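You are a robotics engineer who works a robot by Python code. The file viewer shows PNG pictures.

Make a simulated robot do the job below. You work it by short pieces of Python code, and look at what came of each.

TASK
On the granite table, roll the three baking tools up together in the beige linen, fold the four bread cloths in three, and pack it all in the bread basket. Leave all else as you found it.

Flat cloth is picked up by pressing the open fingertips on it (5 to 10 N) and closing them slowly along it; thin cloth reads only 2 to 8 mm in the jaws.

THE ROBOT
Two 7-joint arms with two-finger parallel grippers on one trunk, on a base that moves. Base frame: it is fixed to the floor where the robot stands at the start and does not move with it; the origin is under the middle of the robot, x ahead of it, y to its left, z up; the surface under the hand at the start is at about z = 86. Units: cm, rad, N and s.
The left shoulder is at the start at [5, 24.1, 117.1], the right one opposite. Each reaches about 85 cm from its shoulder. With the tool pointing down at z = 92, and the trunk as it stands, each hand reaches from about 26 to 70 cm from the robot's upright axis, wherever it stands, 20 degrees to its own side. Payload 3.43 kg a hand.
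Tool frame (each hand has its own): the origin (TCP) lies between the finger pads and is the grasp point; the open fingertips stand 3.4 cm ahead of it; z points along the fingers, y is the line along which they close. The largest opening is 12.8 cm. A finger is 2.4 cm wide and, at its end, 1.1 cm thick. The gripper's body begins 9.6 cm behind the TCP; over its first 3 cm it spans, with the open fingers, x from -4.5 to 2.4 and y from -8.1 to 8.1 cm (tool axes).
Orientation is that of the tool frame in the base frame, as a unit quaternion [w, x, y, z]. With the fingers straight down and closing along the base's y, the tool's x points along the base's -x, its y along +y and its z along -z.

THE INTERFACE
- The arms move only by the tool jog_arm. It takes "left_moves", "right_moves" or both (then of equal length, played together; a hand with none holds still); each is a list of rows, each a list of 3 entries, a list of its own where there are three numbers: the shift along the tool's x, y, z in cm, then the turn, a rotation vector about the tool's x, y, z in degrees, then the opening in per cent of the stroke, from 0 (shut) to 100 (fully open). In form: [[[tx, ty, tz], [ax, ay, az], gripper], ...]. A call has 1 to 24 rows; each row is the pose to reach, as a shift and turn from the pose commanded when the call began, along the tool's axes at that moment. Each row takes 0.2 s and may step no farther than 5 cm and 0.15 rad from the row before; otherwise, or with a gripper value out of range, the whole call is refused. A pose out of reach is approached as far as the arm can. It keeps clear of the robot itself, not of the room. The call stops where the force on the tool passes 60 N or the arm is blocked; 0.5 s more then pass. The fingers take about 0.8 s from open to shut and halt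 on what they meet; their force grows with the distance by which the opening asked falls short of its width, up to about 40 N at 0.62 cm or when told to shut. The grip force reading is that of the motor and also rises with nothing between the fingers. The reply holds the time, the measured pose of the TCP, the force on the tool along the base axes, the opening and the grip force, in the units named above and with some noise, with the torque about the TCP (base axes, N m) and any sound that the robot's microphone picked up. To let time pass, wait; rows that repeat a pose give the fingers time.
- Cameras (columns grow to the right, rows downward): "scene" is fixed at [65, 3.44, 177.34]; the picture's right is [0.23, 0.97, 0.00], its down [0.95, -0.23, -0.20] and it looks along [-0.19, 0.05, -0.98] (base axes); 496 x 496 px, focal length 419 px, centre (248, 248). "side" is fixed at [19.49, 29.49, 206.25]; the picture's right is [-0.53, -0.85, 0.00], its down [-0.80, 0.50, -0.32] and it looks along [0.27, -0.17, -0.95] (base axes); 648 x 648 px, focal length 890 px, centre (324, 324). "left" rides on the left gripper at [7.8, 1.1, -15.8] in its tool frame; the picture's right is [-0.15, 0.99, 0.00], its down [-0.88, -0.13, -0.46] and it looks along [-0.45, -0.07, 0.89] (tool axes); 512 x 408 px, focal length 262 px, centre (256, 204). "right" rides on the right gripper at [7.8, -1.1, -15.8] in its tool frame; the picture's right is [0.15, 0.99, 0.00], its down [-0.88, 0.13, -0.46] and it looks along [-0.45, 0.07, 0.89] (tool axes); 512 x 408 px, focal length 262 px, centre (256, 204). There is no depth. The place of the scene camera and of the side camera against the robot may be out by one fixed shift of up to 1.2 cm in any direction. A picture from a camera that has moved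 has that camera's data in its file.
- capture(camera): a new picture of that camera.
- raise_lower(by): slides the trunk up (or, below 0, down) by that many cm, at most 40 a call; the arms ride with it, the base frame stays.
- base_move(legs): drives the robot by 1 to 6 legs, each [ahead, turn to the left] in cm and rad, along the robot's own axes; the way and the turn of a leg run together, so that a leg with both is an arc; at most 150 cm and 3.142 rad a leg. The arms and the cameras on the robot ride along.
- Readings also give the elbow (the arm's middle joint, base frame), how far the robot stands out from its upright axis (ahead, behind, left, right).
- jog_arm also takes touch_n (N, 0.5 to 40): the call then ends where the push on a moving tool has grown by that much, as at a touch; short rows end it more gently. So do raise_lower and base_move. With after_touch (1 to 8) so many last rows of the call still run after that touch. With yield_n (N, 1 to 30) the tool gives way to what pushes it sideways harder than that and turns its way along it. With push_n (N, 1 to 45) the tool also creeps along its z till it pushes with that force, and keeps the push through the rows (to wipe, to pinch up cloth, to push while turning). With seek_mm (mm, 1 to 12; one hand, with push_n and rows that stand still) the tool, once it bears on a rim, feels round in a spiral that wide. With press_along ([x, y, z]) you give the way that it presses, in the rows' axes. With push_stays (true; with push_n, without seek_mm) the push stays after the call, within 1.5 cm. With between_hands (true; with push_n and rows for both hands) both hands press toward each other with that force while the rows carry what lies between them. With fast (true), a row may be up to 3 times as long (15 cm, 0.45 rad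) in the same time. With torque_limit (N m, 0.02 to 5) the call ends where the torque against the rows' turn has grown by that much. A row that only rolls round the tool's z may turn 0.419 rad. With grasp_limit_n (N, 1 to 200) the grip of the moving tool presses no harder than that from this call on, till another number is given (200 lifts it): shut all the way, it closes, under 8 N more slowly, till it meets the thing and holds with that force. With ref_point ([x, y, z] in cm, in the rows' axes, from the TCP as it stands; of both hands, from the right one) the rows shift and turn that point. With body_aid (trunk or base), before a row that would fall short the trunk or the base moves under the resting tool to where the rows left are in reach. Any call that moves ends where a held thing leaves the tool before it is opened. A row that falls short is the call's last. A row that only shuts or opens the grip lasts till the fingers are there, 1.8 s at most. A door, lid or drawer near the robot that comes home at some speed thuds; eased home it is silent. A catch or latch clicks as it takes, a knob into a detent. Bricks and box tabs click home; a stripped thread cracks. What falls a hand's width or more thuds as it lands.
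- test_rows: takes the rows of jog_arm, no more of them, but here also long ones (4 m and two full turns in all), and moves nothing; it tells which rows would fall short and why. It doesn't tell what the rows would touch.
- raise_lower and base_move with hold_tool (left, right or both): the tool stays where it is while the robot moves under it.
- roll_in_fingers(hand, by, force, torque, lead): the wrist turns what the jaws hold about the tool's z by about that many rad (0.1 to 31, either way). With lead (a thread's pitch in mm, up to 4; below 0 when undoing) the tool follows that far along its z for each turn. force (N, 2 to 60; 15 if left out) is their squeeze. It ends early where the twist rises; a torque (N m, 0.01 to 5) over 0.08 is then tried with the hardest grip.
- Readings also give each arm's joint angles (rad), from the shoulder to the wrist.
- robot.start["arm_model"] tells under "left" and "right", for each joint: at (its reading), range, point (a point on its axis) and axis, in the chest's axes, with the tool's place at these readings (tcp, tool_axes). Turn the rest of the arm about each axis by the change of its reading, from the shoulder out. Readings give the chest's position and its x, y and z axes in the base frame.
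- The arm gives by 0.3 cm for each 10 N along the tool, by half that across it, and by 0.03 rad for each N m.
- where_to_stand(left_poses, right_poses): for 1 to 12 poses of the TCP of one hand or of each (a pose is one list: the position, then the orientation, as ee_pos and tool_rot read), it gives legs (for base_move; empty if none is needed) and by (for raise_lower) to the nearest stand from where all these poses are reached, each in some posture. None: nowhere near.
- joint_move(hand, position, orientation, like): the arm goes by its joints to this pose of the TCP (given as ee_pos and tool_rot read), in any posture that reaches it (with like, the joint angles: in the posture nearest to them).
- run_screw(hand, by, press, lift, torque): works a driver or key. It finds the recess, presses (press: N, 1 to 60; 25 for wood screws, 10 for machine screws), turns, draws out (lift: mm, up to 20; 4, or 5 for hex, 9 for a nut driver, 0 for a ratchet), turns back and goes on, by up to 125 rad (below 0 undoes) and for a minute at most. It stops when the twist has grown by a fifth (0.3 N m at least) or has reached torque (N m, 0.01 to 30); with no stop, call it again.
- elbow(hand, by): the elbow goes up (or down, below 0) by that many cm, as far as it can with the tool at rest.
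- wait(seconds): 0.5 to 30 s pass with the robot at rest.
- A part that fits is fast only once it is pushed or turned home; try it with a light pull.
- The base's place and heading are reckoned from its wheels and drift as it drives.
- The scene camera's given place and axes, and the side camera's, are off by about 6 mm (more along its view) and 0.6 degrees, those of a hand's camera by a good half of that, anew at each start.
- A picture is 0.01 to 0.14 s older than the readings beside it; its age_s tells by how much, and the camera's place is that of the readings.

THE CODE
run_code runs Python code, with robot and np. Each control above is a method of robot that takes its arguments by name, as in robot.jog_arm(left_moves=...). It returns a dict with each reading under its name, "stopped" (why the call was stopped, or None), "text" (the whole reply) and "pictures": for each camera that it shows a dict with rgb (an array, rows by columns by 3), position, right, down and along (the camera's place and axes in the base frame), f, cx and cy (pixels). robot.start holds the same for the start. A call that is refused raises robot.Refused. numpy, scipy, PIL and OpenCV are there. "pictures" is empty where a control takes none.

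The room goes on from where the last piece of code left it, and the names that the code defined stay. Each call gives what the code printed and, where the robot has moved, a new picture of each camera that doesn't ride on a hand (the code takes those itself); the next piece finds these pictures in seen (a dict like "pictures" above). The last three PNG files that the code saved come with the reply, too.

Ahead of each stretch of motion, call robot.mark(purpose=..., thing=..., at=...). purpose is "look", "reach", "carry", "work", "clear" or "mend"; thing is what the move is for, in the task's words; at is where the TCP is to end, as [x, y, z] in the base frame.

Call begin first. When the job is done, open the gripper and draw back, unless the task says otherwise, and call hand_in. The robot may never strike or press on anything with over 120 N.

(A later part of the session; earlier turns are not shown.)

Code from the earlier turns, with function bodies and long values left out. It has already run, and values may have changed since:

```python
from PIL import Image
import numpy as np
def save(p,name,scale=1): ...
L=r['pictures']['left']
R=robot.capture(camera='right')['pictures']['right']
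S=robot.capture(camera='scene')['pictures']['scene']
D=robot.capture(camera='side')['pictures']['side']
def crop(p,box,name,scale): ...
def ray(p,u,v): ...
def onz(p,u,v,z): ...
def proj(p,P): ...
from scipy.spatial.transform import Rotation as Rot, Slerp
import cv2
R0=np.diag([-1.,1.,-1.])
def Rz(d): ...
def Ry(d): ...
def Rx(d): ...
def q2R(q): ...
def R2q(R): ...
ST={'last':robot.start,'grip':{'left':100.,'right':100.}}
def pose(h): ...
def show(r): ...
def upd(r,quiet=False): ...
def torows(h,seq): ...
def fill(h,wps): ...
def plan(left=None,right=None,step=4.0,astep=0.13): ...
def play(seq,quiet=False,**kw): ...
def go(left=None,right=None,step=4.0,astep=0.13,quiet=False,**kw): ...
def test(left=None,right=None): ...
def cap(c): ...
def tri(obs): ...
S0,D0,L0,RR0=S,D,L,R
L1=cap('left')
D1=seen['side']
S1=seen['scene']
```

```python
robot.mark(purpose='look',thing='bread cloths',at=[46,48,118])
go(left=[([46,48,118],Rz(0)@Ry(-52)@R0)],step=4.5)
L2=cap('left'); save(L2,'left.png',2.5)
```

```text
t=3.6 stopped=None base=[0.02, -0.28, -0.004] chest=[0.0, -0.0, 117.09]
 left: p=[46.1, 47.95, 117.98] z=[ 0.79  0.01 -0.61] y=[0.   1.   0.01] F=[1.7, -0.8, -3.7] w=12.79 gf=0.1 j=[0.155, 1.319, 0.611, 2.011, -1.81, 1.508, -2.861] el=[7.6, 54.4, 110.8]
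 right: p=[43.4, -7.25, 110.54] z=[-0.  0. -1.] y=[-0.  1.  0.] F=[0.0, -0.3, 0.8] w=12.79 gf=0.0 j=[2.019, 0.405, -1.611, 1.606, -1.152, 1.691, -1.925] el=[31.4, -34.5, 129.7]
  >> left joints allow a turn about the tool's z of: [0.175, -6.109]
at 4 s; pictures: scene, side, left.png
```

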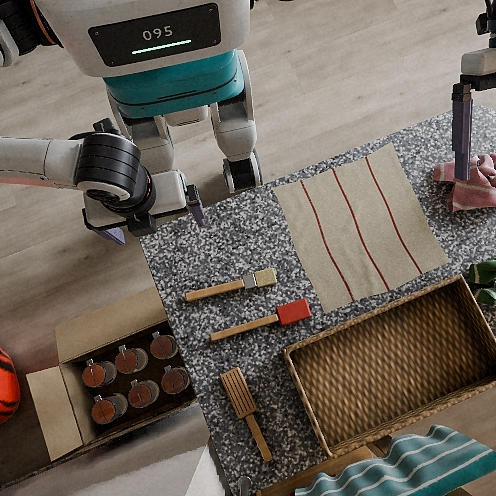

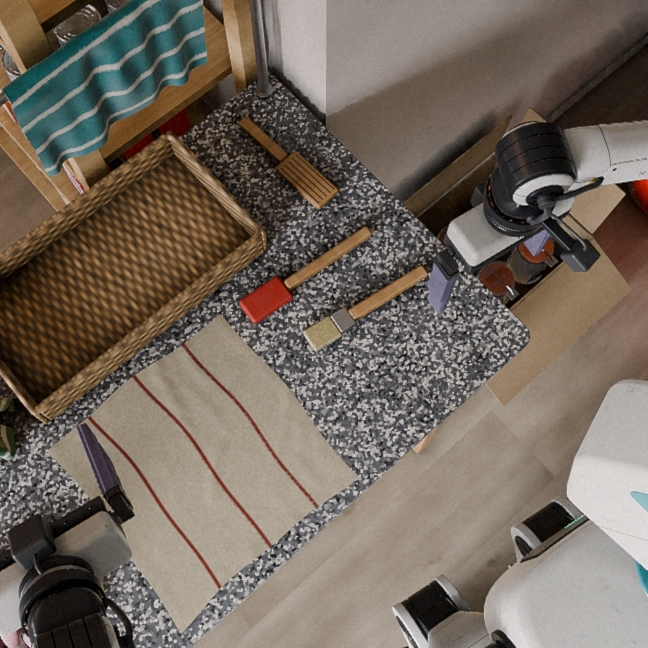

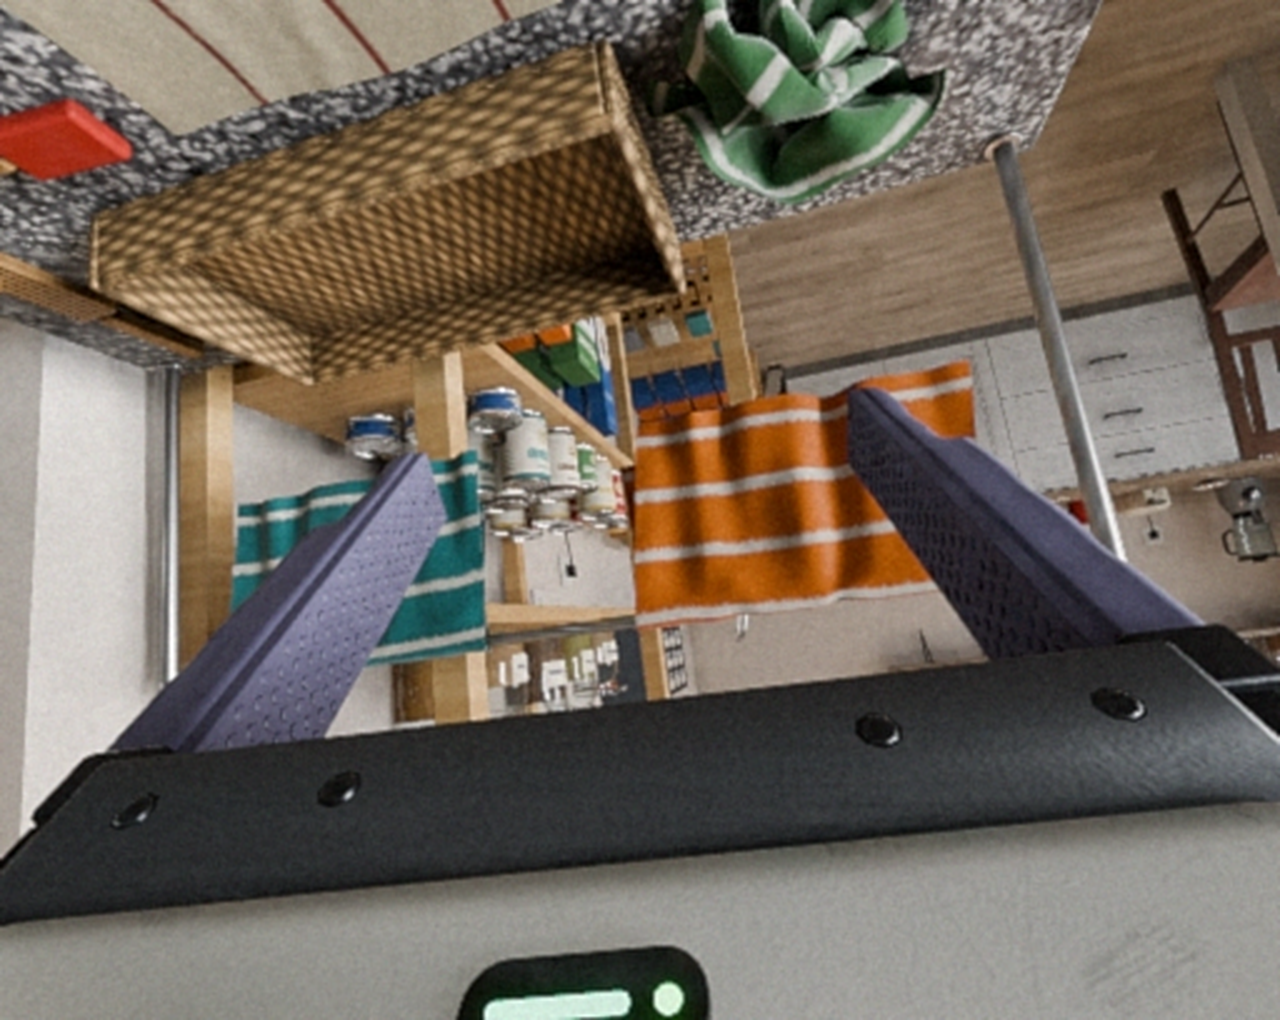

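```python
from scipy.optimize import least_squares
from PIL import ImageDraw
TH=9.2
def W(v,u,z=86.): return Rz(TH)@np.array([v,u,z],float)
def T(P): return Rz(-TH)@np.array(P,float)
def projN(p,P):
    q=P-np.array(p['position']); a=q@np.array(p['along'])
    return np.stack([p['cx']+p['f']*(q@np.array(p['right']))/a,p['cy']+p['f']*(q@np.array(p['down']))/a],-1),a
def ortho(p,z=86.,vr=(28,100),ur=(-28,76),s=10):
    # image: up = +v (away from robot), left = +u
    vs=vr[1]-(np.arange(int((vr[1]-vr[0])*s))+.5)/s; us=ur[1]-(np.arange(int((ur[1]-ur[0])*s))+.5)/s
    V,U=np.meshgrid(vs,us,indexing='ij'); P=np.stack([V,U,np.full_like(V,z)],-1)@Rz(TH).T
    uv,a=projN(p,P); uv[a<=0]=-100
    return cv2.remap(np.ascontiguousarray(p['rgb']).astype(np.uint8),(uv[...,0]-.5).astype(np.float32),(uv[...,1]-.5).astype(np.float32),cv2.INTER_CUBIC)
def osave(p,name,z=86.,vr=(28,100),ur=(-28,76),s=10,g=5,marks=(),gain=1.0):
    im=Image.fromarray(np.clip(ortho(p,z,vr,ur,s)*float(gain),0,255).astype(np.uint8)); d=ImageDraw.Draw(im)
    for v in range(int(np.ceil(vr[0]/g))*g,int(vr[1])+1,g):
        d.text((2,(vr[1]-v)*s-5),str(v),fill=(255,255,0))
        for u in range(int(np.ceil(ur[0]/g))*g,int(ur[1])+1,g):
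            x,y=(ur[1]-u)*s,(vr[1]-v)*s; d.line([x-3,y,x+3,y],fill=(255,255,0)); d.line([x,y-3,x,y+3],fill=(255,255,0))
    for u in range(int(np.ceil(ur[0]/g))*g,int(ur[1])+1,g): d.text(((ur[1]-u)*s-5,2),str(u),fill=(255,255,0))
    for v,u in marks:
        x,y=(ur[1]-u)*s,(vr[1]-v)*s; d.ellipse([x-4,y-4,x+4,y+4],outline=(255,0,255),width=2)
    if name: im.save(name)
    return im
cams=dict(S=S1,D=D1,L0=L0,L1=L1,R0=RR0)
O={k:cv2.cvtColor(ortho(p,86,s=5),cv2.COLOR_RGB2GRAY).astype(np.float32) for k,p in cams.items()}
def o2w(x,y,s=5,z=86.): return W(100-(y+.5)/s,76-(x+.5)/s,z)
obs=[]
h=14;m=16
for y in range(40,330,14):
    for x in range(40,480,14):
        t=O['D'][y-h:y+h+1,x-h:x+h+1]
        ref='D'
        if t.min()<=0 or t.std()<20:
            t=O['S'][y-h:y+h+1,x-h:x+h+1]; ref='S'
            if t.min()<=0 or t.std()<20: continue
        v,u,_=T(o2w(x,y))
        if v<38 or u<-19 or u>66 or v>88 or (v>65 and -5<u) or (u>42 and 41<v<62): continue
        o={ref:proj(cams[ref],o2w(x,y))}
        for k in cams:
            if k==ref: continue
            a=O[k][y-h-m:y+h+m+1,x-h-m:x+h+m+1]
            res=cv2.matchTemplate(cv2.GaussianBlur(a,(0,0),.8),cv2.GaussianBlur(t,(0,0),.8),cv2.TM_CCOEFF_NORMED)
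            _,mx,_,(ix,iy)=cv2.minMaxLoc(res)
            if mx>0.72 and 0<ix<2*m and 0<iy<2*m:
                dx=(res[iy,ix-1]-res[iy,ix+1])/(2*(res[iy,ix-1]-2*mx+res[iy,ix+1])); dy=(res[iy-1,ix]-res[iy+1,ix])/(2*(res[iy-1,ix]-2*mx+res[iy+1,ix]))
                o[k]=proj(cams[k],o2w(x+ix-m+dx,y+iy-m+dy))
        if len(o)>1: obs.append((o2w(x,y),o))
print(len(obs),{k:sum(k in o for _,o in obs) for k in cams})
def corr(p,c):
    # c: rotvec (deg, camera axes), shift (cm, camera axes)
    A=np.stack([p['right'],p['down'],p['along']],1); U_,_,Vt=np.linalg.svd(A); A=U_@Vt
    B=A@Rot.from_rotvec(np.radians(c[:3])).as_matrix()
    q=dict(p); q['position']=np.array(p['position'])+A@c[3:6]; q['right'],q['down'],q['along']=B.T; return q
grp=dict(S=0,D=1,L0=2,L1=2,R0=3)
def resid(x):
    C={k:corr(p,x[6*grp[k]:6*grp[k]+6]) for k,p in cams.items()}; z=x[24]; r=[]
    for _,o in obs:
        P={k:onz(C[k],*o[k],z) for k in o}; mP=np.mean(list(P.values()),0)
        for k in o: r+=list((P[k]-mP)[:2]/0.12)
    pri=np.concatenate([x[0:3]/.5,x[3:6]/.9,x[6:9]/.5,x[9:12]/.9,x[12:15]/.25,x[15:18]/.2,x[18:21]/.25,x[21:24]/.2,[(z-86)/.6]])
    return np.concatenate([r,pri])
x0=np.zeros(25);x0[24]=86
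sol=least_squares(resid,x0,loss='soft_l1'); x=sol.x
print(x[:24].reshape(4,6).round(2),x[24],np.median(np.abs(sol.fun))*.12)
CAL=dict(scene=x[0:6],side=x[6:12],left=x[12:18],right=x[18:24]); ZT=x[24]
def cap(c): return corr(robot.capture(camera=c)['pictures'][c],CAL[c])
osave(corr(S1,CAL['scene']),'a.png',ZT,s=12); osave(corr(D1,CAL['side']),'b.png',ZT,s=12); osave(corr(L1,CAL['left']),'c.png',ZT,s=12)
```

```text
243 {'S': 236, 'D': 239, 'L0': 124, 'L1': 121, 'R0': 140}
[[ 0.35 -0.45 -0.93  0.19 -2.24  0.77]
 [-0.15 -0.22 -0.67  0.13  0.65  0.22]
 [ 0.58  0.06 -0.38 -0.14 -0.4  -1.07]
 [ 0.04  0.4  -0.42  0.71 -0.44 -0.63]] 87.56618897977734 0.036834468535914766
at 4 s; pictures: a.png, b.png, c.png
```

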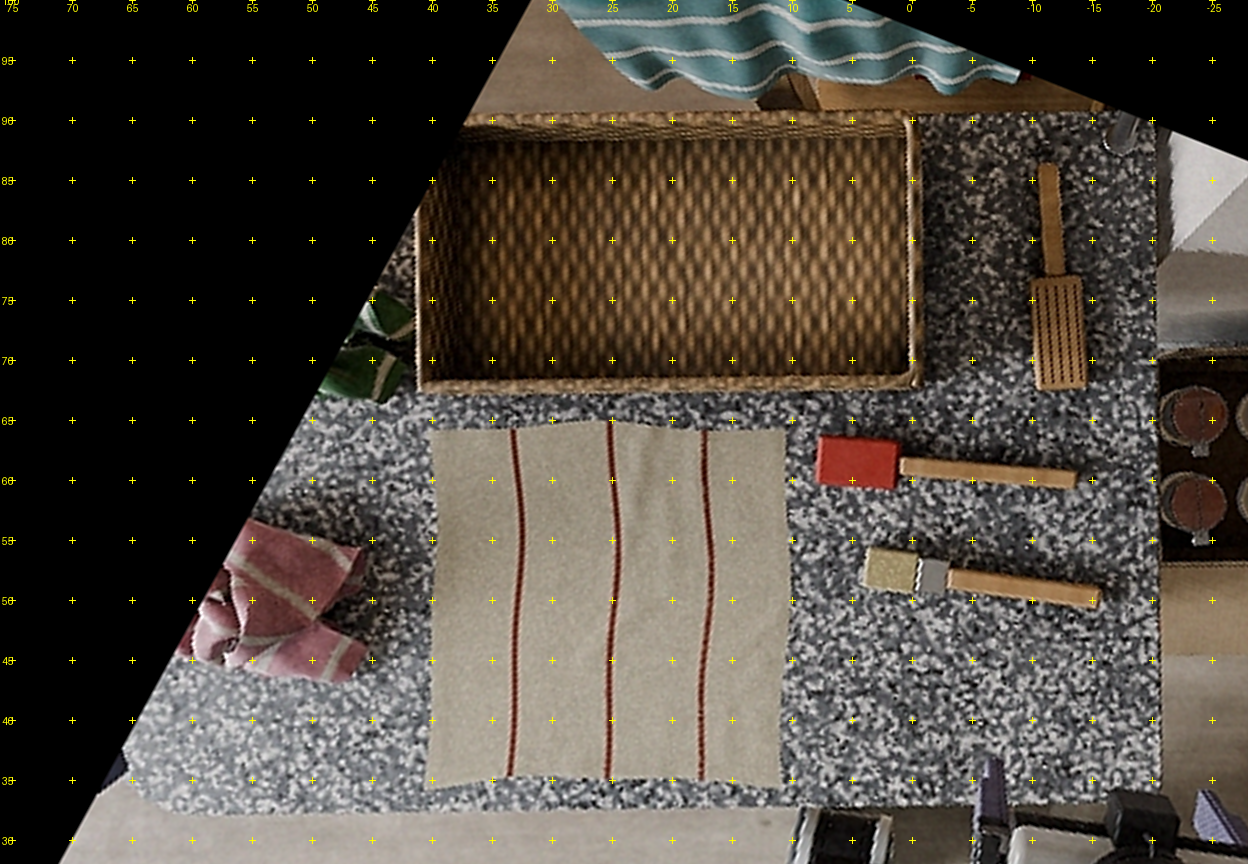

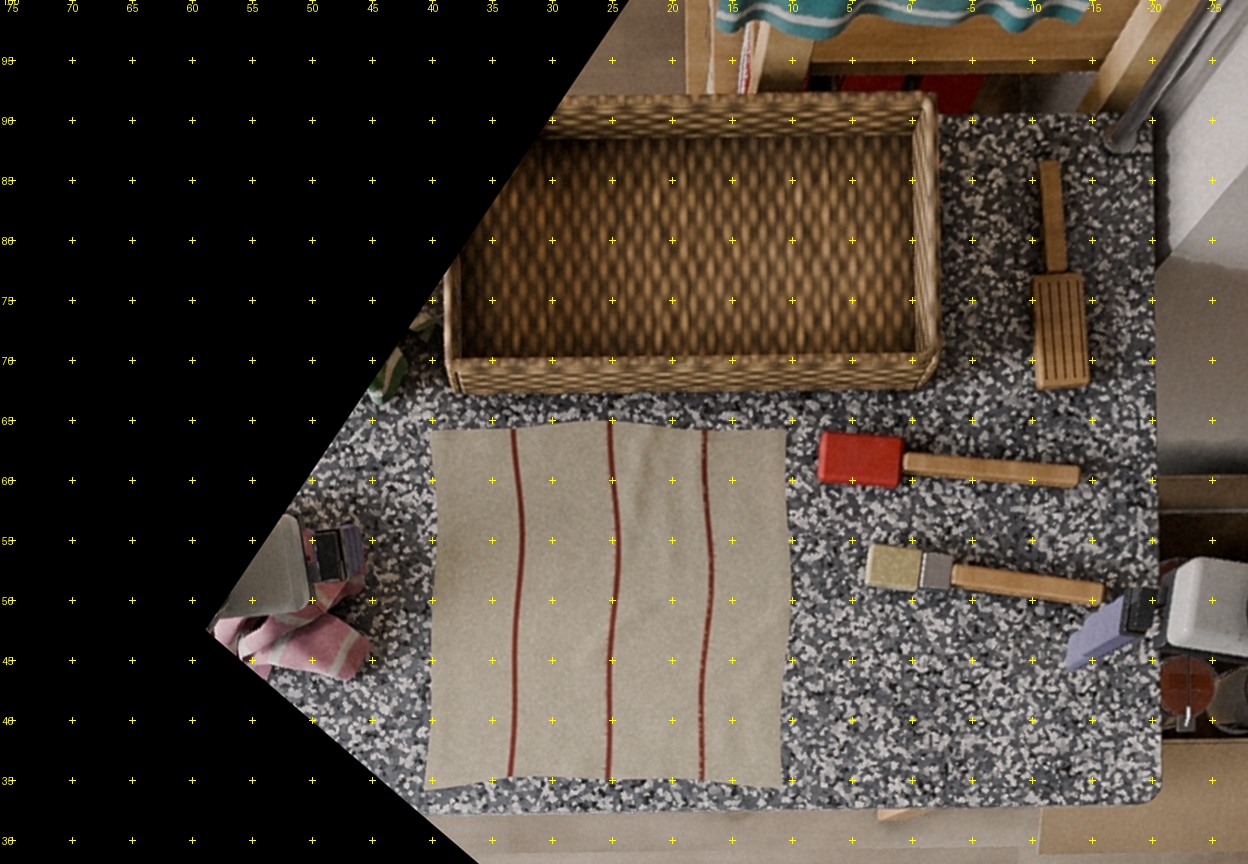

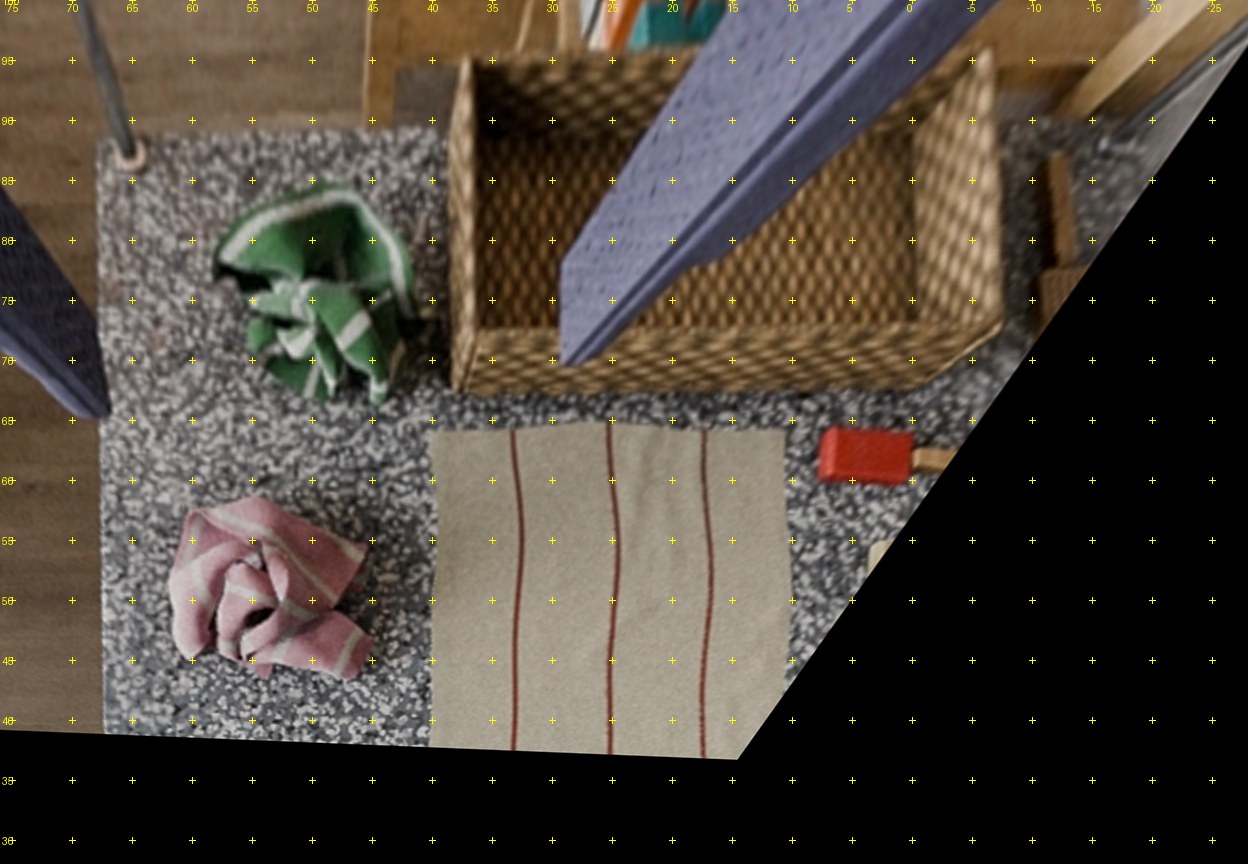

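```python
def tips(h,r=None):
    r=r or ST['last']; p=np.array(r[h+'_ee_pos']);R=q2R(r[h+'_tool_rot']);w=r[h+'_grip_width']/2
    return [p+R@np.array([a,b*w,3.4]) for b in(-1,1) for a in(1.2,-1.2)]
def patchgrid(items,name,half=20,sc=10,cols=3):
    rows=(len(items)+cols-1)//cols; sz=2*half*sc
    im=Image.new('RGB',(cols*sz,rows*sz))
    for i,(p,pts) in enumerate(items):
        uv=np.array([proj(p,P) for P in pts]); c=np.round(uv.mean(0)).astype(int)
        t=Image.fromarray(p['rgb'].astype(np.uint8)).crop((c[0]-half,c[1]-half,c[0]+half,c[1]+half)).resize((sz,sz),Image.BICUBIC); d=ImageDraw.Draw(t)
        for a in uv:
            x,y=(a-c+half)*sc; d.ellipse([x-4,y-4,x+4,y+4],outline=(255,255,0),width=2)
        d.text((2,2),f"{i} o={c-half}",fill=(0,255,0))
        im.paste(t,((i%cols)*sz,(i//cols)*sz)); print(i,uv.round(1).tolist())
    im.save(name)
tl=tips('left',robot.start);tr=tips('right',robot.start)
patchgrid([(L0,tl[:2]),(L0,tl[2:]),(RR0,tr[:2]),(RR0,tr[2:])],'a.png',half=28,sc=10,cols=2)
t2=tips('left');D2=seen['side'];S2=seen['scene']
patchgrid([(S0,tl[:2]),(S0,tr[:2]),(S0,tr[2:]),(S2,t2[:2]),(D0,tr[2:]),(D0,tr[:2]),(D2,t2[:2]),(S0,tl[2:]),(D0,tl[:2])],'b.png',half=22,sc=10,cols=3)
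```

```text
0 [[173.4, 178.4], [181.8, 205.3]]
1 [[337.7, 154.9], [338.0, 184.0]]
2 [[174.3, 155.8], [174.2, 184.9]]
3 [[338.7, 178.7], [330.4, 205.5]]
0 [[293.0, 150.5], [296.3, 162.3]]
1 [[121.1, 226.1], [123.6, 239.2]]
2 [[193.4, 209.2], [196.3, 222.2]]
3 [[457.2, 169.2], [466.4, 173.3]]
4 [[439.7, 310.0], [428.2, 293.9]]
5 [[527.0, 256.9], [515.3, 241.5]]
6 [[78.8, 444.4], [67.5, 428.7]]
7 [[358.7, 135.7], [362.4, 147.2]]
8 [[328.8, 460.1], [317.7, 442.6]]
at 4 s; pictures: a.png, b.png
```

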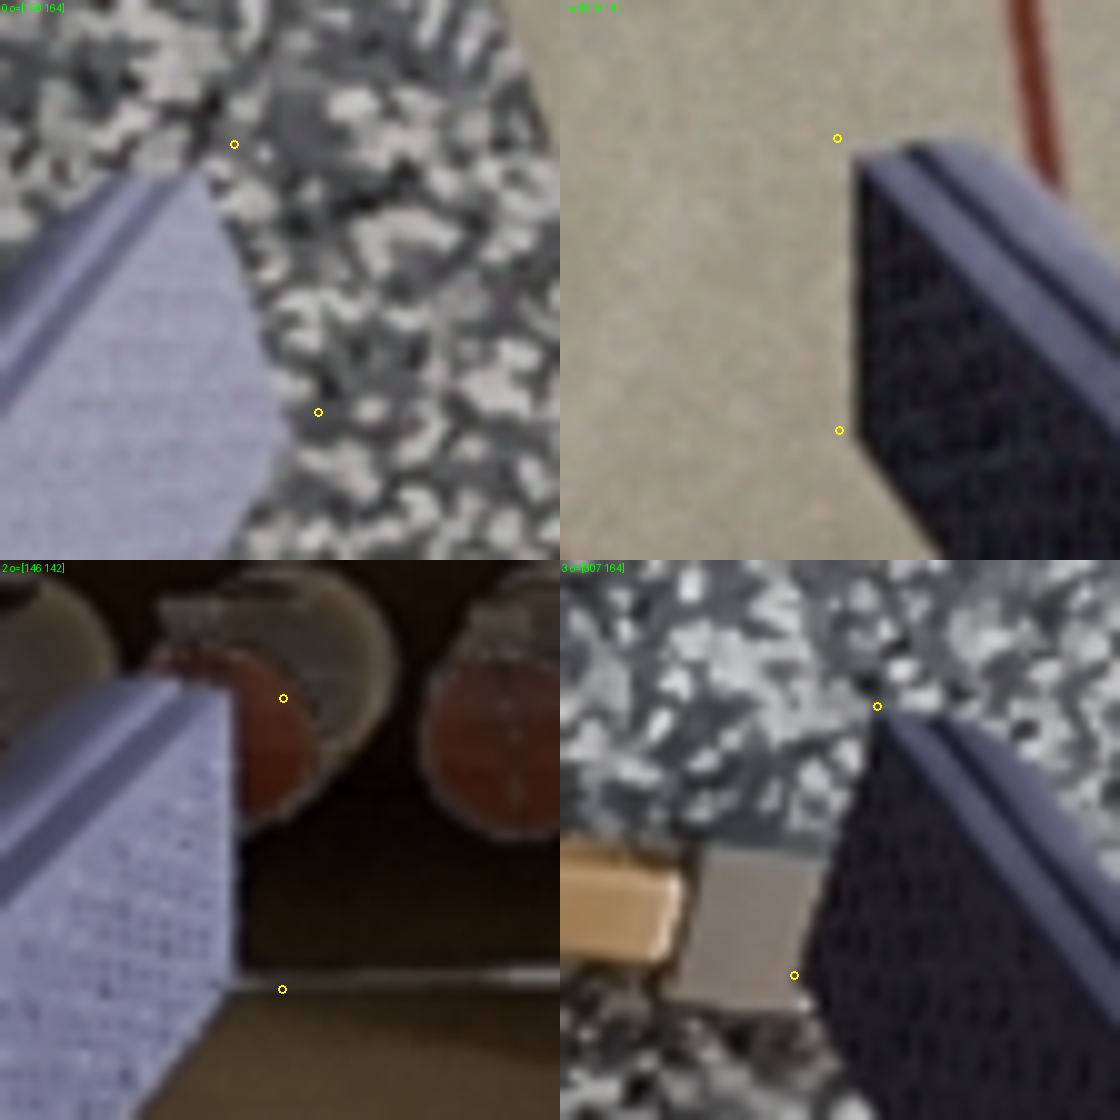

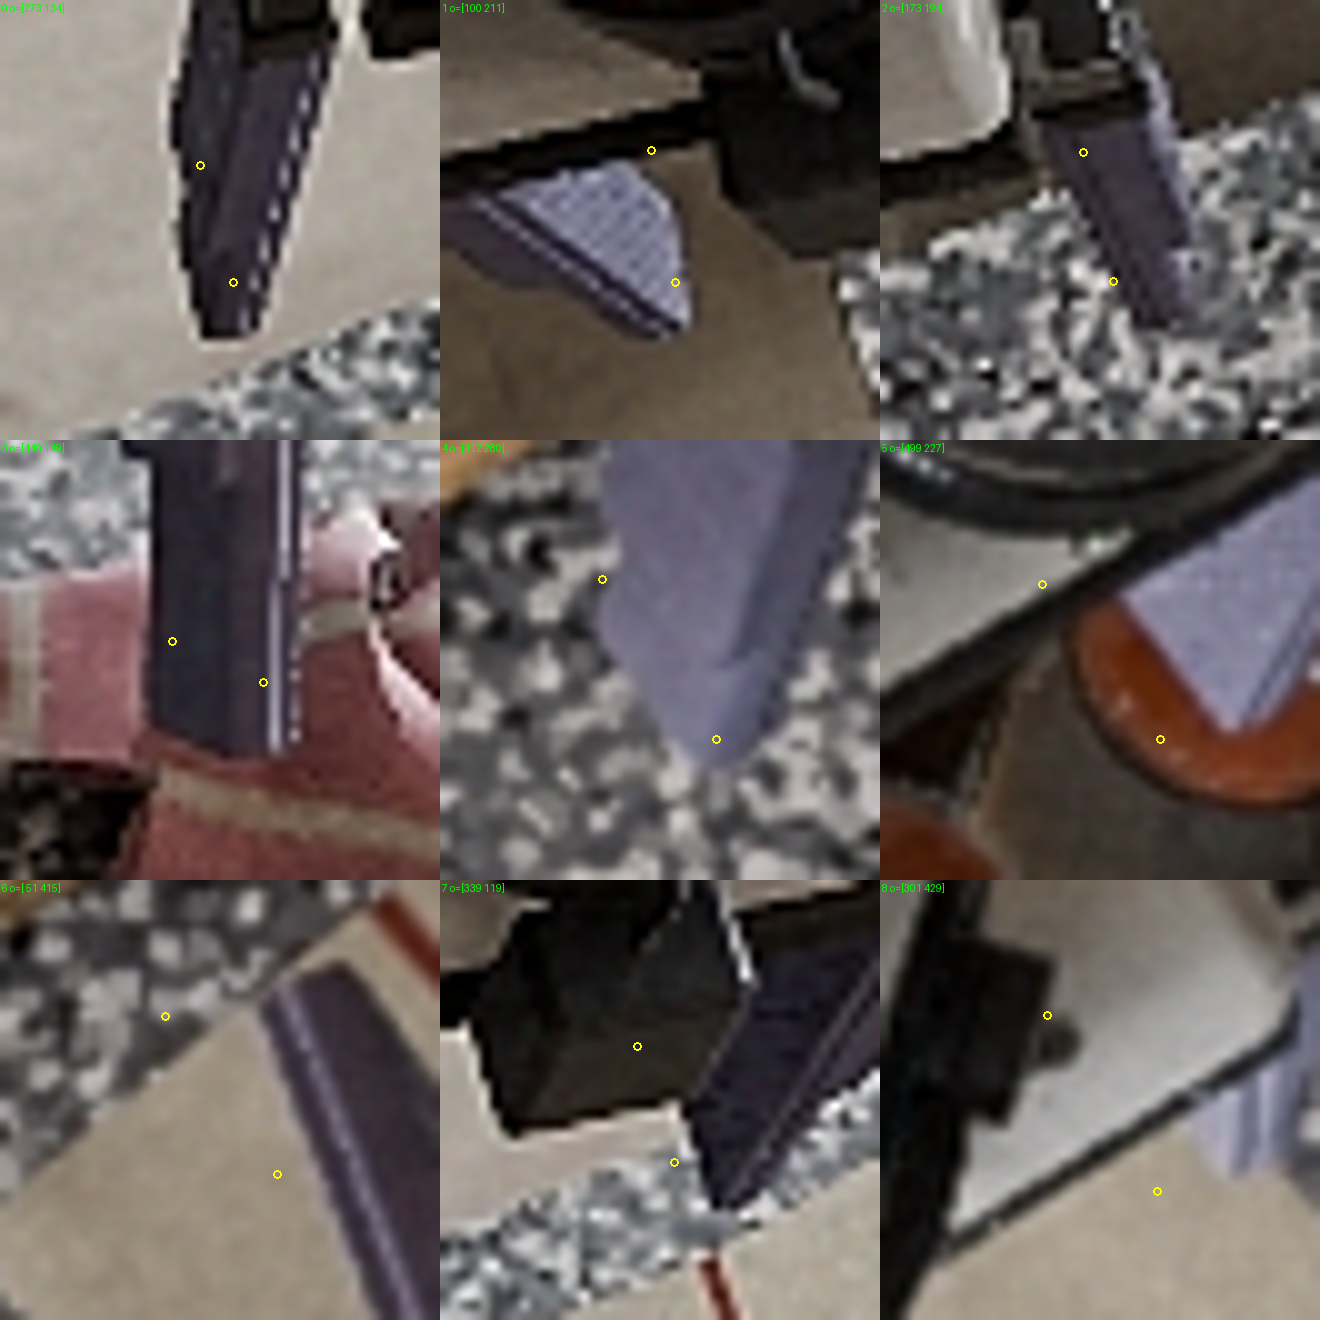

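```python
r2=ST['last']; rs=robot.start
def tipP(h,r,i,gap):
    p=np.array(r[h+'_ee_pos']);R=q2R(r[h+'_tool_rot']);w=r[h+'_grip_width']/2+gap
    return p+R@np.array([(1.2,-1.2)[i%2],(-1,1)[i//2]*w,3.4])
tipobs=[('L0','left',rs,0,169.5,181.2),('L0','left',rs,1,179.2,207.7),('L0','left',rs,2,339.5,156.8),('L0','left',rs,3,339.6,185.0),
('R0','right',rs,0,169.2,155.0),('R0','right',rs,1,169.8,183.8),('R0','right',rs,2,338.8,179.2),('R0','right',rs,3,331.0,206.0),
('S','left',rs,1,298.8,167.5),('S','right',rs,1,125.2,243.2),('S','right',rs,3,199.0,226.5),('S','left',r2,1,469.2,180.0),('S','left',rs,3,366.8,152.3),
('D','right',rs,0,534.0,256.5),('D','left',r2,1,77.0,427.5),('D','left',rs,0,336.5,458.2)]
ob=obs[::2]
def resid(x,dbg=False):
    C={k:corr(p,x[6*grp[k]:6*grp[k]+6]) for k,p in cams.items()}; z=x[24]; r=[]
    for _,o in ob:
        mP=np.mean([onz(C[k],*o[k],z) for k in o],0)
        for k in o:
            e=(proj(C[k],mP)-o[k])/0.6; r+=list(e/np.sqrt(np.sqrt(1+e@e)))
    for k,h,rr,i,u,v in tipobs:
        e=proj(C[k],tipP(h,rr,i,x[25]))-[u,v]; r+=list(e/0.9)
        if dbg: print(k,e.round(1))
    pri=np.concatenate([x[0:3]/.5,x[3:6]/.9,x[6:9]/.5,x[9:12]/.9,x[12:15]/.25,x[15:18]/.2,x[18:21]/.25,x[21:24]/.2,[(z-86)/.6,x[25]/.2]])
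    return np.concatenate([r,pri])
x0=np.zeros(26);x0[24]=86
sol=least_squares(resid,x0); x=sol.x; resid(x,True)
print(x[:24].reshape(4,6).round(2),x[24:],np.median(np.abs(sol.fun)))
CAL=dict(scene=x[0:6],side=x[6:12],left=x[12:18],right=x[18:24]); ZT=x[24]
Sc,Dc=corr(S1,CAL['scene']),corr(D1,CAL['side']);L1c,L2c,Rc=corr(L1,CAL['left']),corr(L2,CAL['left']),corr(RR0,CAL['right'])
for n,o in dict(b1=[(Sc,712/2.5,876/2.5),(Dc,525/2,458/2),(L1c,42/2.5,497/2.5)],b2=[(Sc,1153/2.5,686/2.5),(Dc,72/2,822/2)],b3=[(Sc,825/2.5,1143/2.5),(Dc,337/2,265/2),(L1c,183/2.5,640/2.5)],
  b4=[(L1c,553/2.5,615/2.5),(L2c,683/2.5,293/2.5)],
  post=[(Sc,610/2.5,1205/2.5),(Dc,528/2,178/2)],tealL=[(Sc,1090/2.5,1062/2.5),(Dc,200/4,705/4),(L2c,477/2.5,451/2.5)],tealR=[(Sc,738/2.5,1222/2.5),(Dc,828/4,250/4),(L2c,238/2.5,505/2.5)],
  tealtopL=[(Dc,12/4,358/4),(L2c,486/2.5,650/2.5)]).items():
    X,e=tri(o);print(n,T(X).round(1),e)
osave(Dc,'b.png',ZT+1,s=20,vr=(32,92),ur=(-22,42))
```

```text
L0 [ 0.5 -0.4]
L0 [-0.5 -0.1]
L0 [-0.6 -0.6]
L0 [-0.4  0.4]
R0 [0.1 0.1]
R0 [-0.3  0.8]
R0 [ 0.9 -0.7]
R0 [ 0.3 -0.3]
S [-0.2  0.5]
S [0.2 0.7]
S [0.8 0.4]
S [-0.3  0.1]
S [-0.4  0.6]
D [-0.3  0.4]
D [-0.  -0.6]
D [-0.4  0.7]
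[[ 0.58 -0.5  -0.37  0.21 -0.18  0.05]
 [-0.01 -0.03 -0.12 -0.69 -0.01 -0.38]
 [ 0.1  -0.07  0.15  0.11 -0.12  0.09]
 [-0.01 -0.26  0.05  0.25 -0.    0.23]] [86.03059426  0.15421006] 0.2758046001530915
b1 [69.6 -1.6 91.8] [array([-0.2,  1.1]), array([0.6, 2.6]), array([-0.3,  0.9])]
b2 [69.2 37.5 92.7] [array([-0.3, -0.1]), array([-0.5, -0.1])]
b3 [91.  -1.4 91.4] [array([0.3, 1. ]), array([0.7, 1.6]), array([-0.2,  0.3])]
b4 [90.  38.2 91.9] [array([-1.1,  0.4]), array([ 1.2, -0.8])]
post [ 89.9 -18.5  87.2] [array([0.7, 0.3]), array([0.9, 0.1])]
tealL [ 89.8  16.8 102.4] [array([2.3, 0.5]), array([ 1.6, -0.2]), array([-0.5, -0.4])]
tealR [ 89.3  -9.3 103.2] [array([-0.2,  0.1]), array([1.1, 0.5]), array([0.8, 0.2])]
tealtopL [ 90.6  16.  120.6] [array([ 2.4, -0.1]), array([1.2, 0.1])]
at 4 s; pictures: b.png
```

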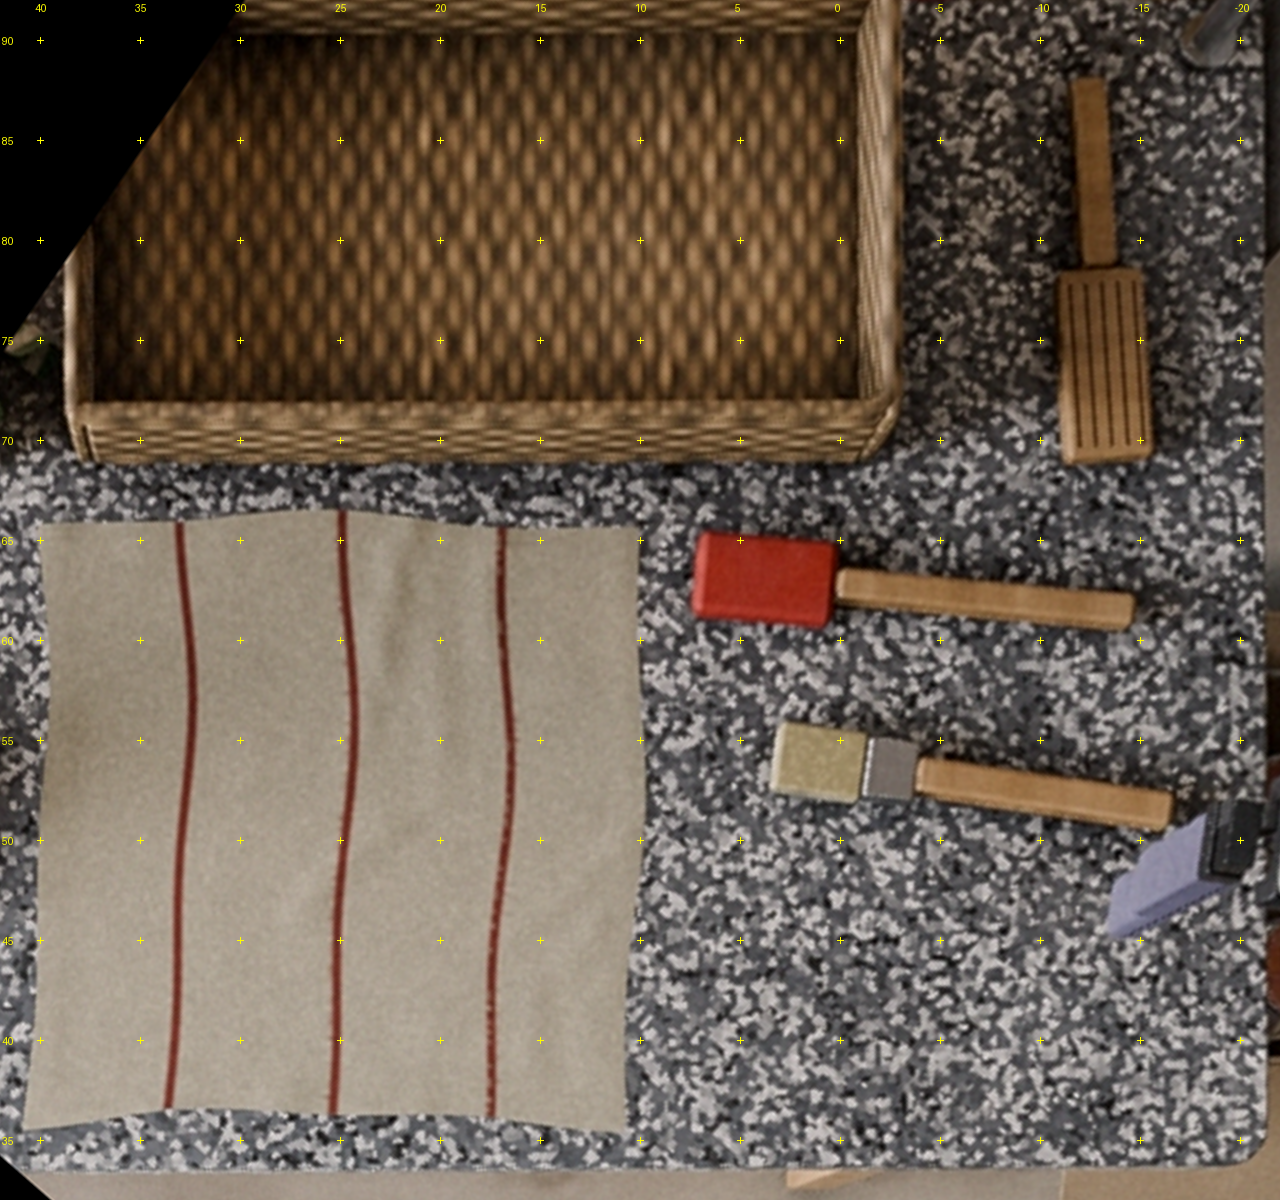

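```python
Sx,Dx=corr(seen['scene'],CAL['scene']),corr(seen['side'],CAL['side'])
crop(Sx,(40,0,290,220),'a.png',5); crop(Dx,(370,360,648,648),'b.png',4)
L0c=corr(L0,CAL['left'])
print('wheel L',onz(Sx,243,190,8).round(1),onz(Dx,395,610,8).round(1), 'wheel R',onz(Dx,513,530,8).round(1))
for z in (80,90,100,110,120,130): print(z,'belt',onz(Sx,175,110,z).round(1),'chest',onz(Sx,170,63,z).round(1),'chestcorner',onz(Sx,248,45,z).round(1))
def Rt(yaw=0,pitch=0,roll=0):
    # yaw in table frame; pitch>0: fingers point toward +v ; roll>0: fingers point toward +u
    return Rz(TH)@Ry(-pitch)@Rx(roll)@Rz(yaw)@R0
def P7(v,u,z,R): return [float(a) for a in W(v,u,z)]+R2q(R)
r=robot.where_to_stand(right_poses=[P7(77,-13,90,Rt(0)),P7(48,25,92,Rt(-90)),P7(53,-6,90,Rt(-90)),P7(38,14,90,Rt(0)),P7(64,14,90,Rt(0))],left_poses=[P7(38,36,90,Rt(0)),P7(64,36,90,Rt(0))]); print(r['text'])
```

```text
wheel L [ 4.2 14.4  8. ] [14.4 15.6  8. ] wheel R [ 14.7 -15.4   8. ]
80 belt [ 5.  -2.3 80. ] chest [-8.7 -1.  80. ] chestcorner [-9.2 20.2 80. ]
90 belt [11.1 -1.7 90. ] chest [-1.1 -0.5 90. ] chestcorner [-1.6 18.5 90. ]
100 belt [ 17.3  -1.1 100. ] chest [  6.4  -0.  100. ] chestcorner [  6.   16.8 100. ]
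110 belt [ 23.4  -0.4 110. ] chest [ 14.    0.5 110. ] chestcorner [ 13.6  15.1 110. ]
120 belt [ 29.6   0.2 120. ] chest [ 21.5   0.9 120. ] chestcorner [ 21.3  13.4 120. ]
130 belt [ 35.7   0.8 130. ] chest [ 29.1   1.4 130. ] chestcorner [ 28.9  11.7 130. ]
legs: [[0.0, 0.464], [16.77, 0.0], [0.0, 0.059]]
by: 0.0
at 4 s; pictures: scene, side, a.png, b.png
```

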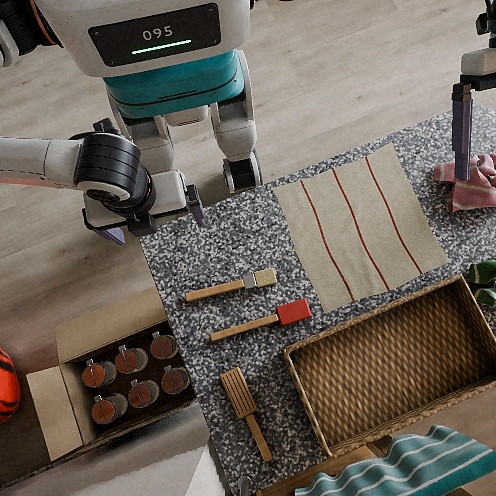

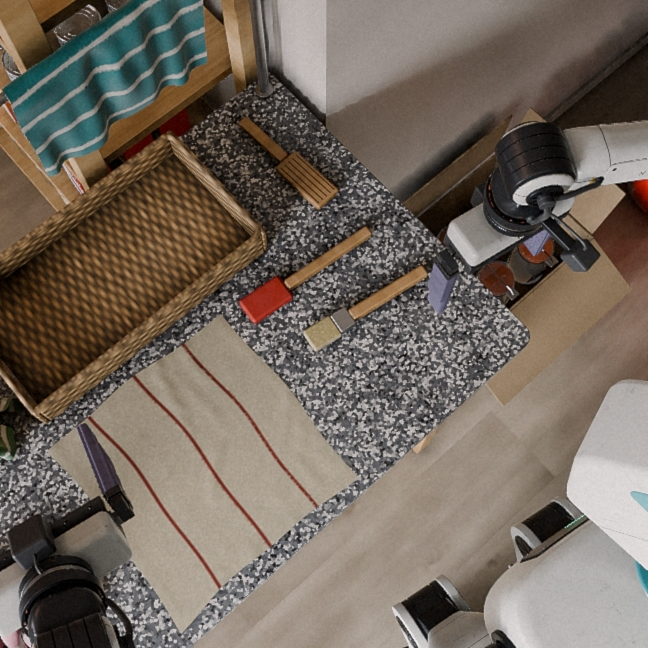

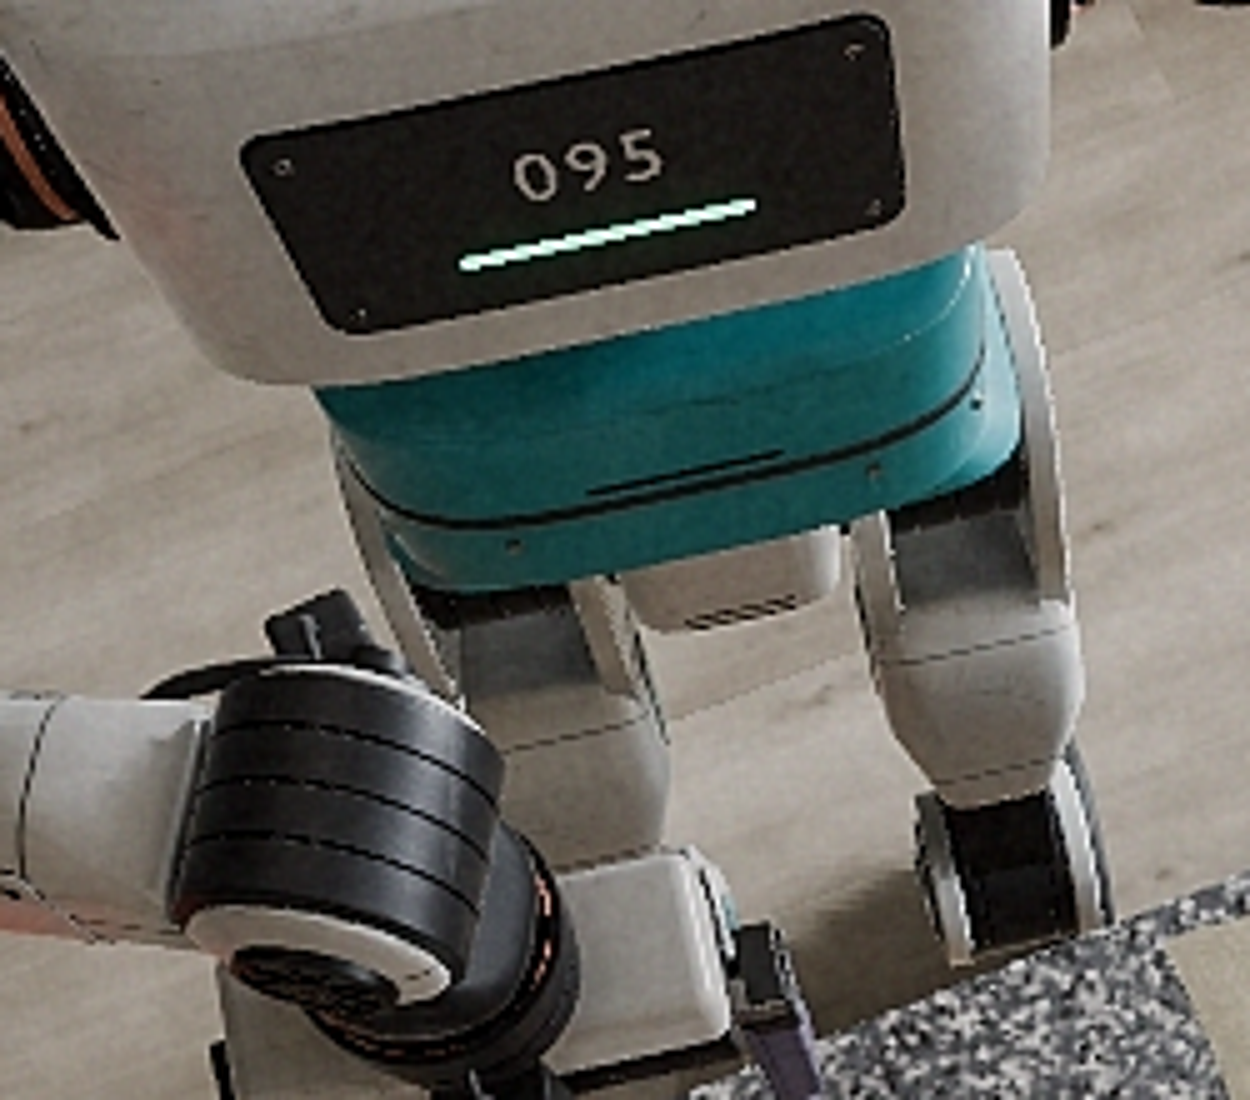

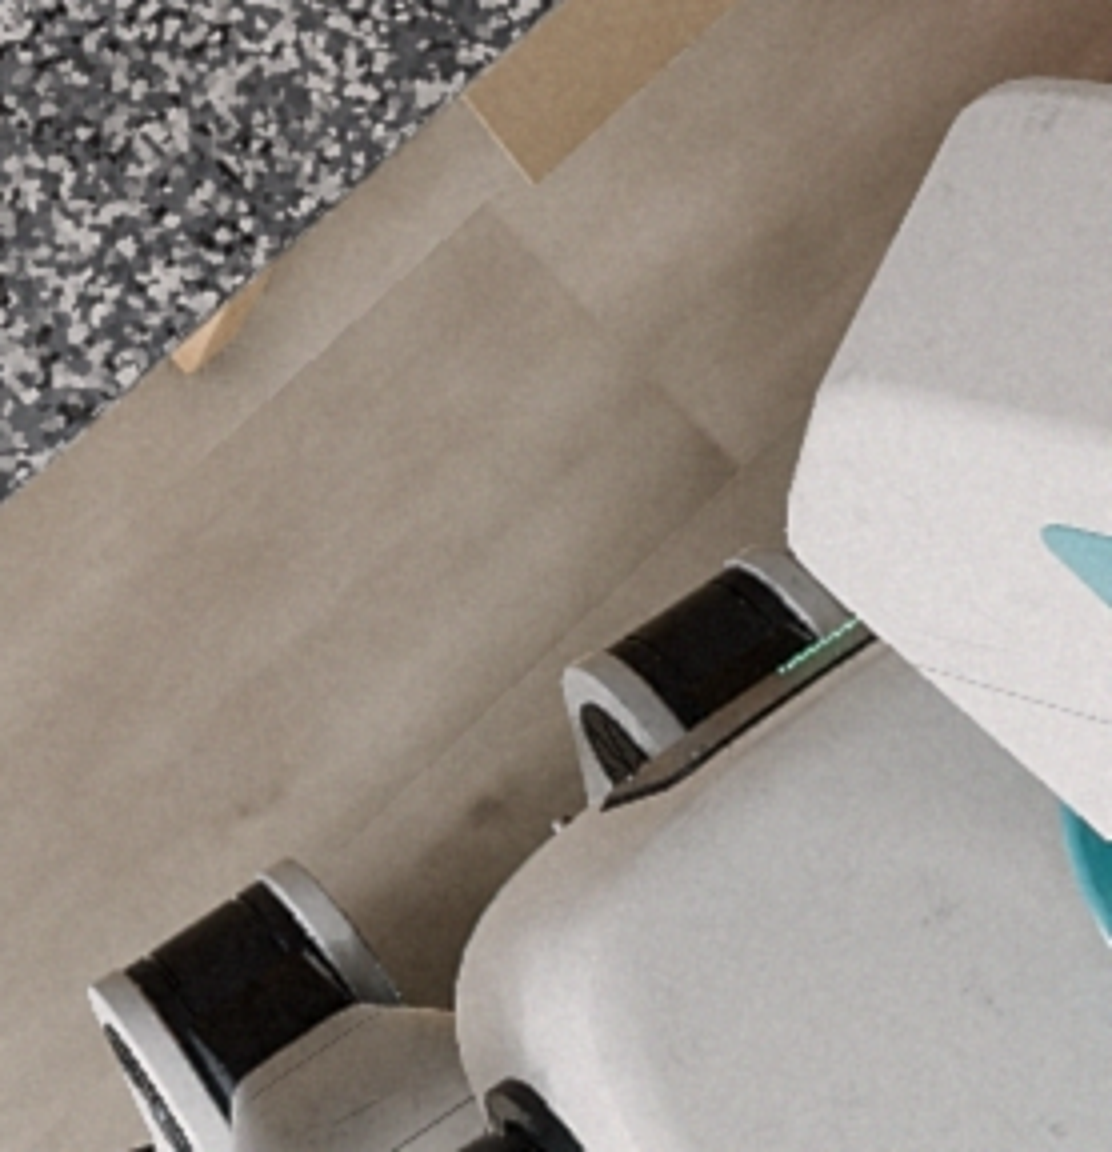

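```python
print('chair',T(onz(L1c,1195/2.5,372/2.5,0)).round(0),'leg',T(onz(L1c,1105/2.5,410/2.5,0)).round(0),'tableleg',T(onz(Dx,370+188/4,360+372/4,0)).round(0))
print('visible free floor',[T(onz(L1c,a,b,0)).round(0) for a,b in((380,0),(511,0),(511,130))])
# own kinematic model, for planning postures
AM=robot.start['arm_model']
def fk(h,q):
    m=AM[h];M=np.eye(4);pts=[]
    for i in range(7):
        a=np.array(m['axis'][i]);a=a/np.linalg.norm(a);p=np.array(m['point'][i]);Ri=Rot.from_rotvec(a*(q[i]-m['at'][i])).as_matrix()
        pts.append(M[:3,:3]@p+M[:3,3]);G=np.eye(4);G[:3,:3]=Ri;G[:3,3]=p-Ri@p;M=M@G
    return M[:3,:3]@np.array(m['tcp'])+M[:3,3],M[:3,:3]@np.array(m['tool_axes']).T,pts
def ik(h,P,R,base=None,q0=None,cz=117.1):
    if base is None:
        r=ST['last'];C=np.array(r['chest axes']).T;c=np.array(r['chest position'])
    else: C=Rz(TH+(base[2] if len(base)>2 else 0));c=W(base[0],base[1],cz)
    Pl=C.T@(P-c);Rl=C.T@R; rg=np.array(AM[h]['range'])
    q0=np.clip(np.array(q0 if q0 is not None else ST['last'][h+'_joint angles']),rg[:,0]+.02,rg[:,1]-.02)
    def f(q):
        p,Rr,_=fk(h,q);return np.concatenate([p-Pl,20*Rot.from_matrix(Rl.T@Rr).as_rotvec(),0.15*(q-q0)])
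    s=least_squares(f,q0,bounds=(rg[:,0]+.01,rg[:,1]-.01));return s.x.round(2),round(float(np.linalg.norm(s.fun[:6])),2)
B=(8,23)
for nm,h,p,R in [('brush','right',W(53,-5,90),Rt(-95)),('spat','right',W(62.5,-3,90),Rt(-93)),('paddle0','right',W(77,-13,90),Rt(3,15)),('paddle180','right',W(77,-13,90),Rt(-177,15)),('stack','right',W(48,25,92),Rt(-90)),
   ('nearR','right',W(37.5,14,89.5),Rt(0)),('nearL','left',W(37.5,36.5,89.5),Rt(0)),('farR','right',W(64.5,14,89.5),Rt(0,-10)),('farL','left',W(64.5,36.5,89.5),Rt(0,-10)),('rollb','right',W(84,18,92),Rt(-90,40)),
   ('bskR','right',W(76,8,92),Rt(0,20)),('bskL','left',W(76,28,92),Rt(0,20)),('green','left',W(76,50,92),Rt(0,20))]:
    print(nm,*ik(h,p,R,B,q0=AM[h]['at']))
test(left=[([33,29,108],R0)])
```

```text
chair [130. 187.   0.] leg [140. 170.   0.] tableleg [ 39. -15.   0.]
visible free floor [array([ 52., 104.,   0.]), array([ 55., 160.,   0.]), array([118., 200.,   0.])]
brush [ 1.75  0.97 -1.91  1.83 -1.52  1.36 -0.64] 0.0
spat [ 1.71  0.69 -1.92  1.38 -1.41  1.34 -0.86] 0.0
paddle0 [ 1.53  0.55 -1.67  0.72 -1.57  1.19 -2.99] 0.62
paddle180 [ 1.6   0.5  -1.9   0.63 -1.33  1.15  0.06] 0.0
stack [ 1.82  0.13 -1.9   1.68 -1.34  1.26 -0.1 ] 0.0
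nearR [ 1.68  0.53 -1.83  2.28 -1.63  1.36 -1.4 ] 0.0
nearL [-1.13  2.56  0.96  2.36 -1.55  1.07 -1.49] 0.0
farR [ 1.58  0.12 -1.79  0.8  -1.3   1.56 -2.48] 0.0
farL [-1.14  2.56  0.87  1.59 -1.08  0.96 -2.39] 8.81
rollb [ 1.55 -0.05 -1.93  0.6  -1.82  0.84 -0.69] 0.0
bskR [ 1.65  0.3  -1.87  0.98 -1.58  1.12 -2.42] 0.0
bskL [-1.14  2.56  0.91  1.67 -1.61  0.58 -2.05] 13.6
green [-1.14  2.56  0.71  1.33 -1.26  0.69 -2.54] 3.94
every row is in reach
at 4 s; pictures: scene, side
```

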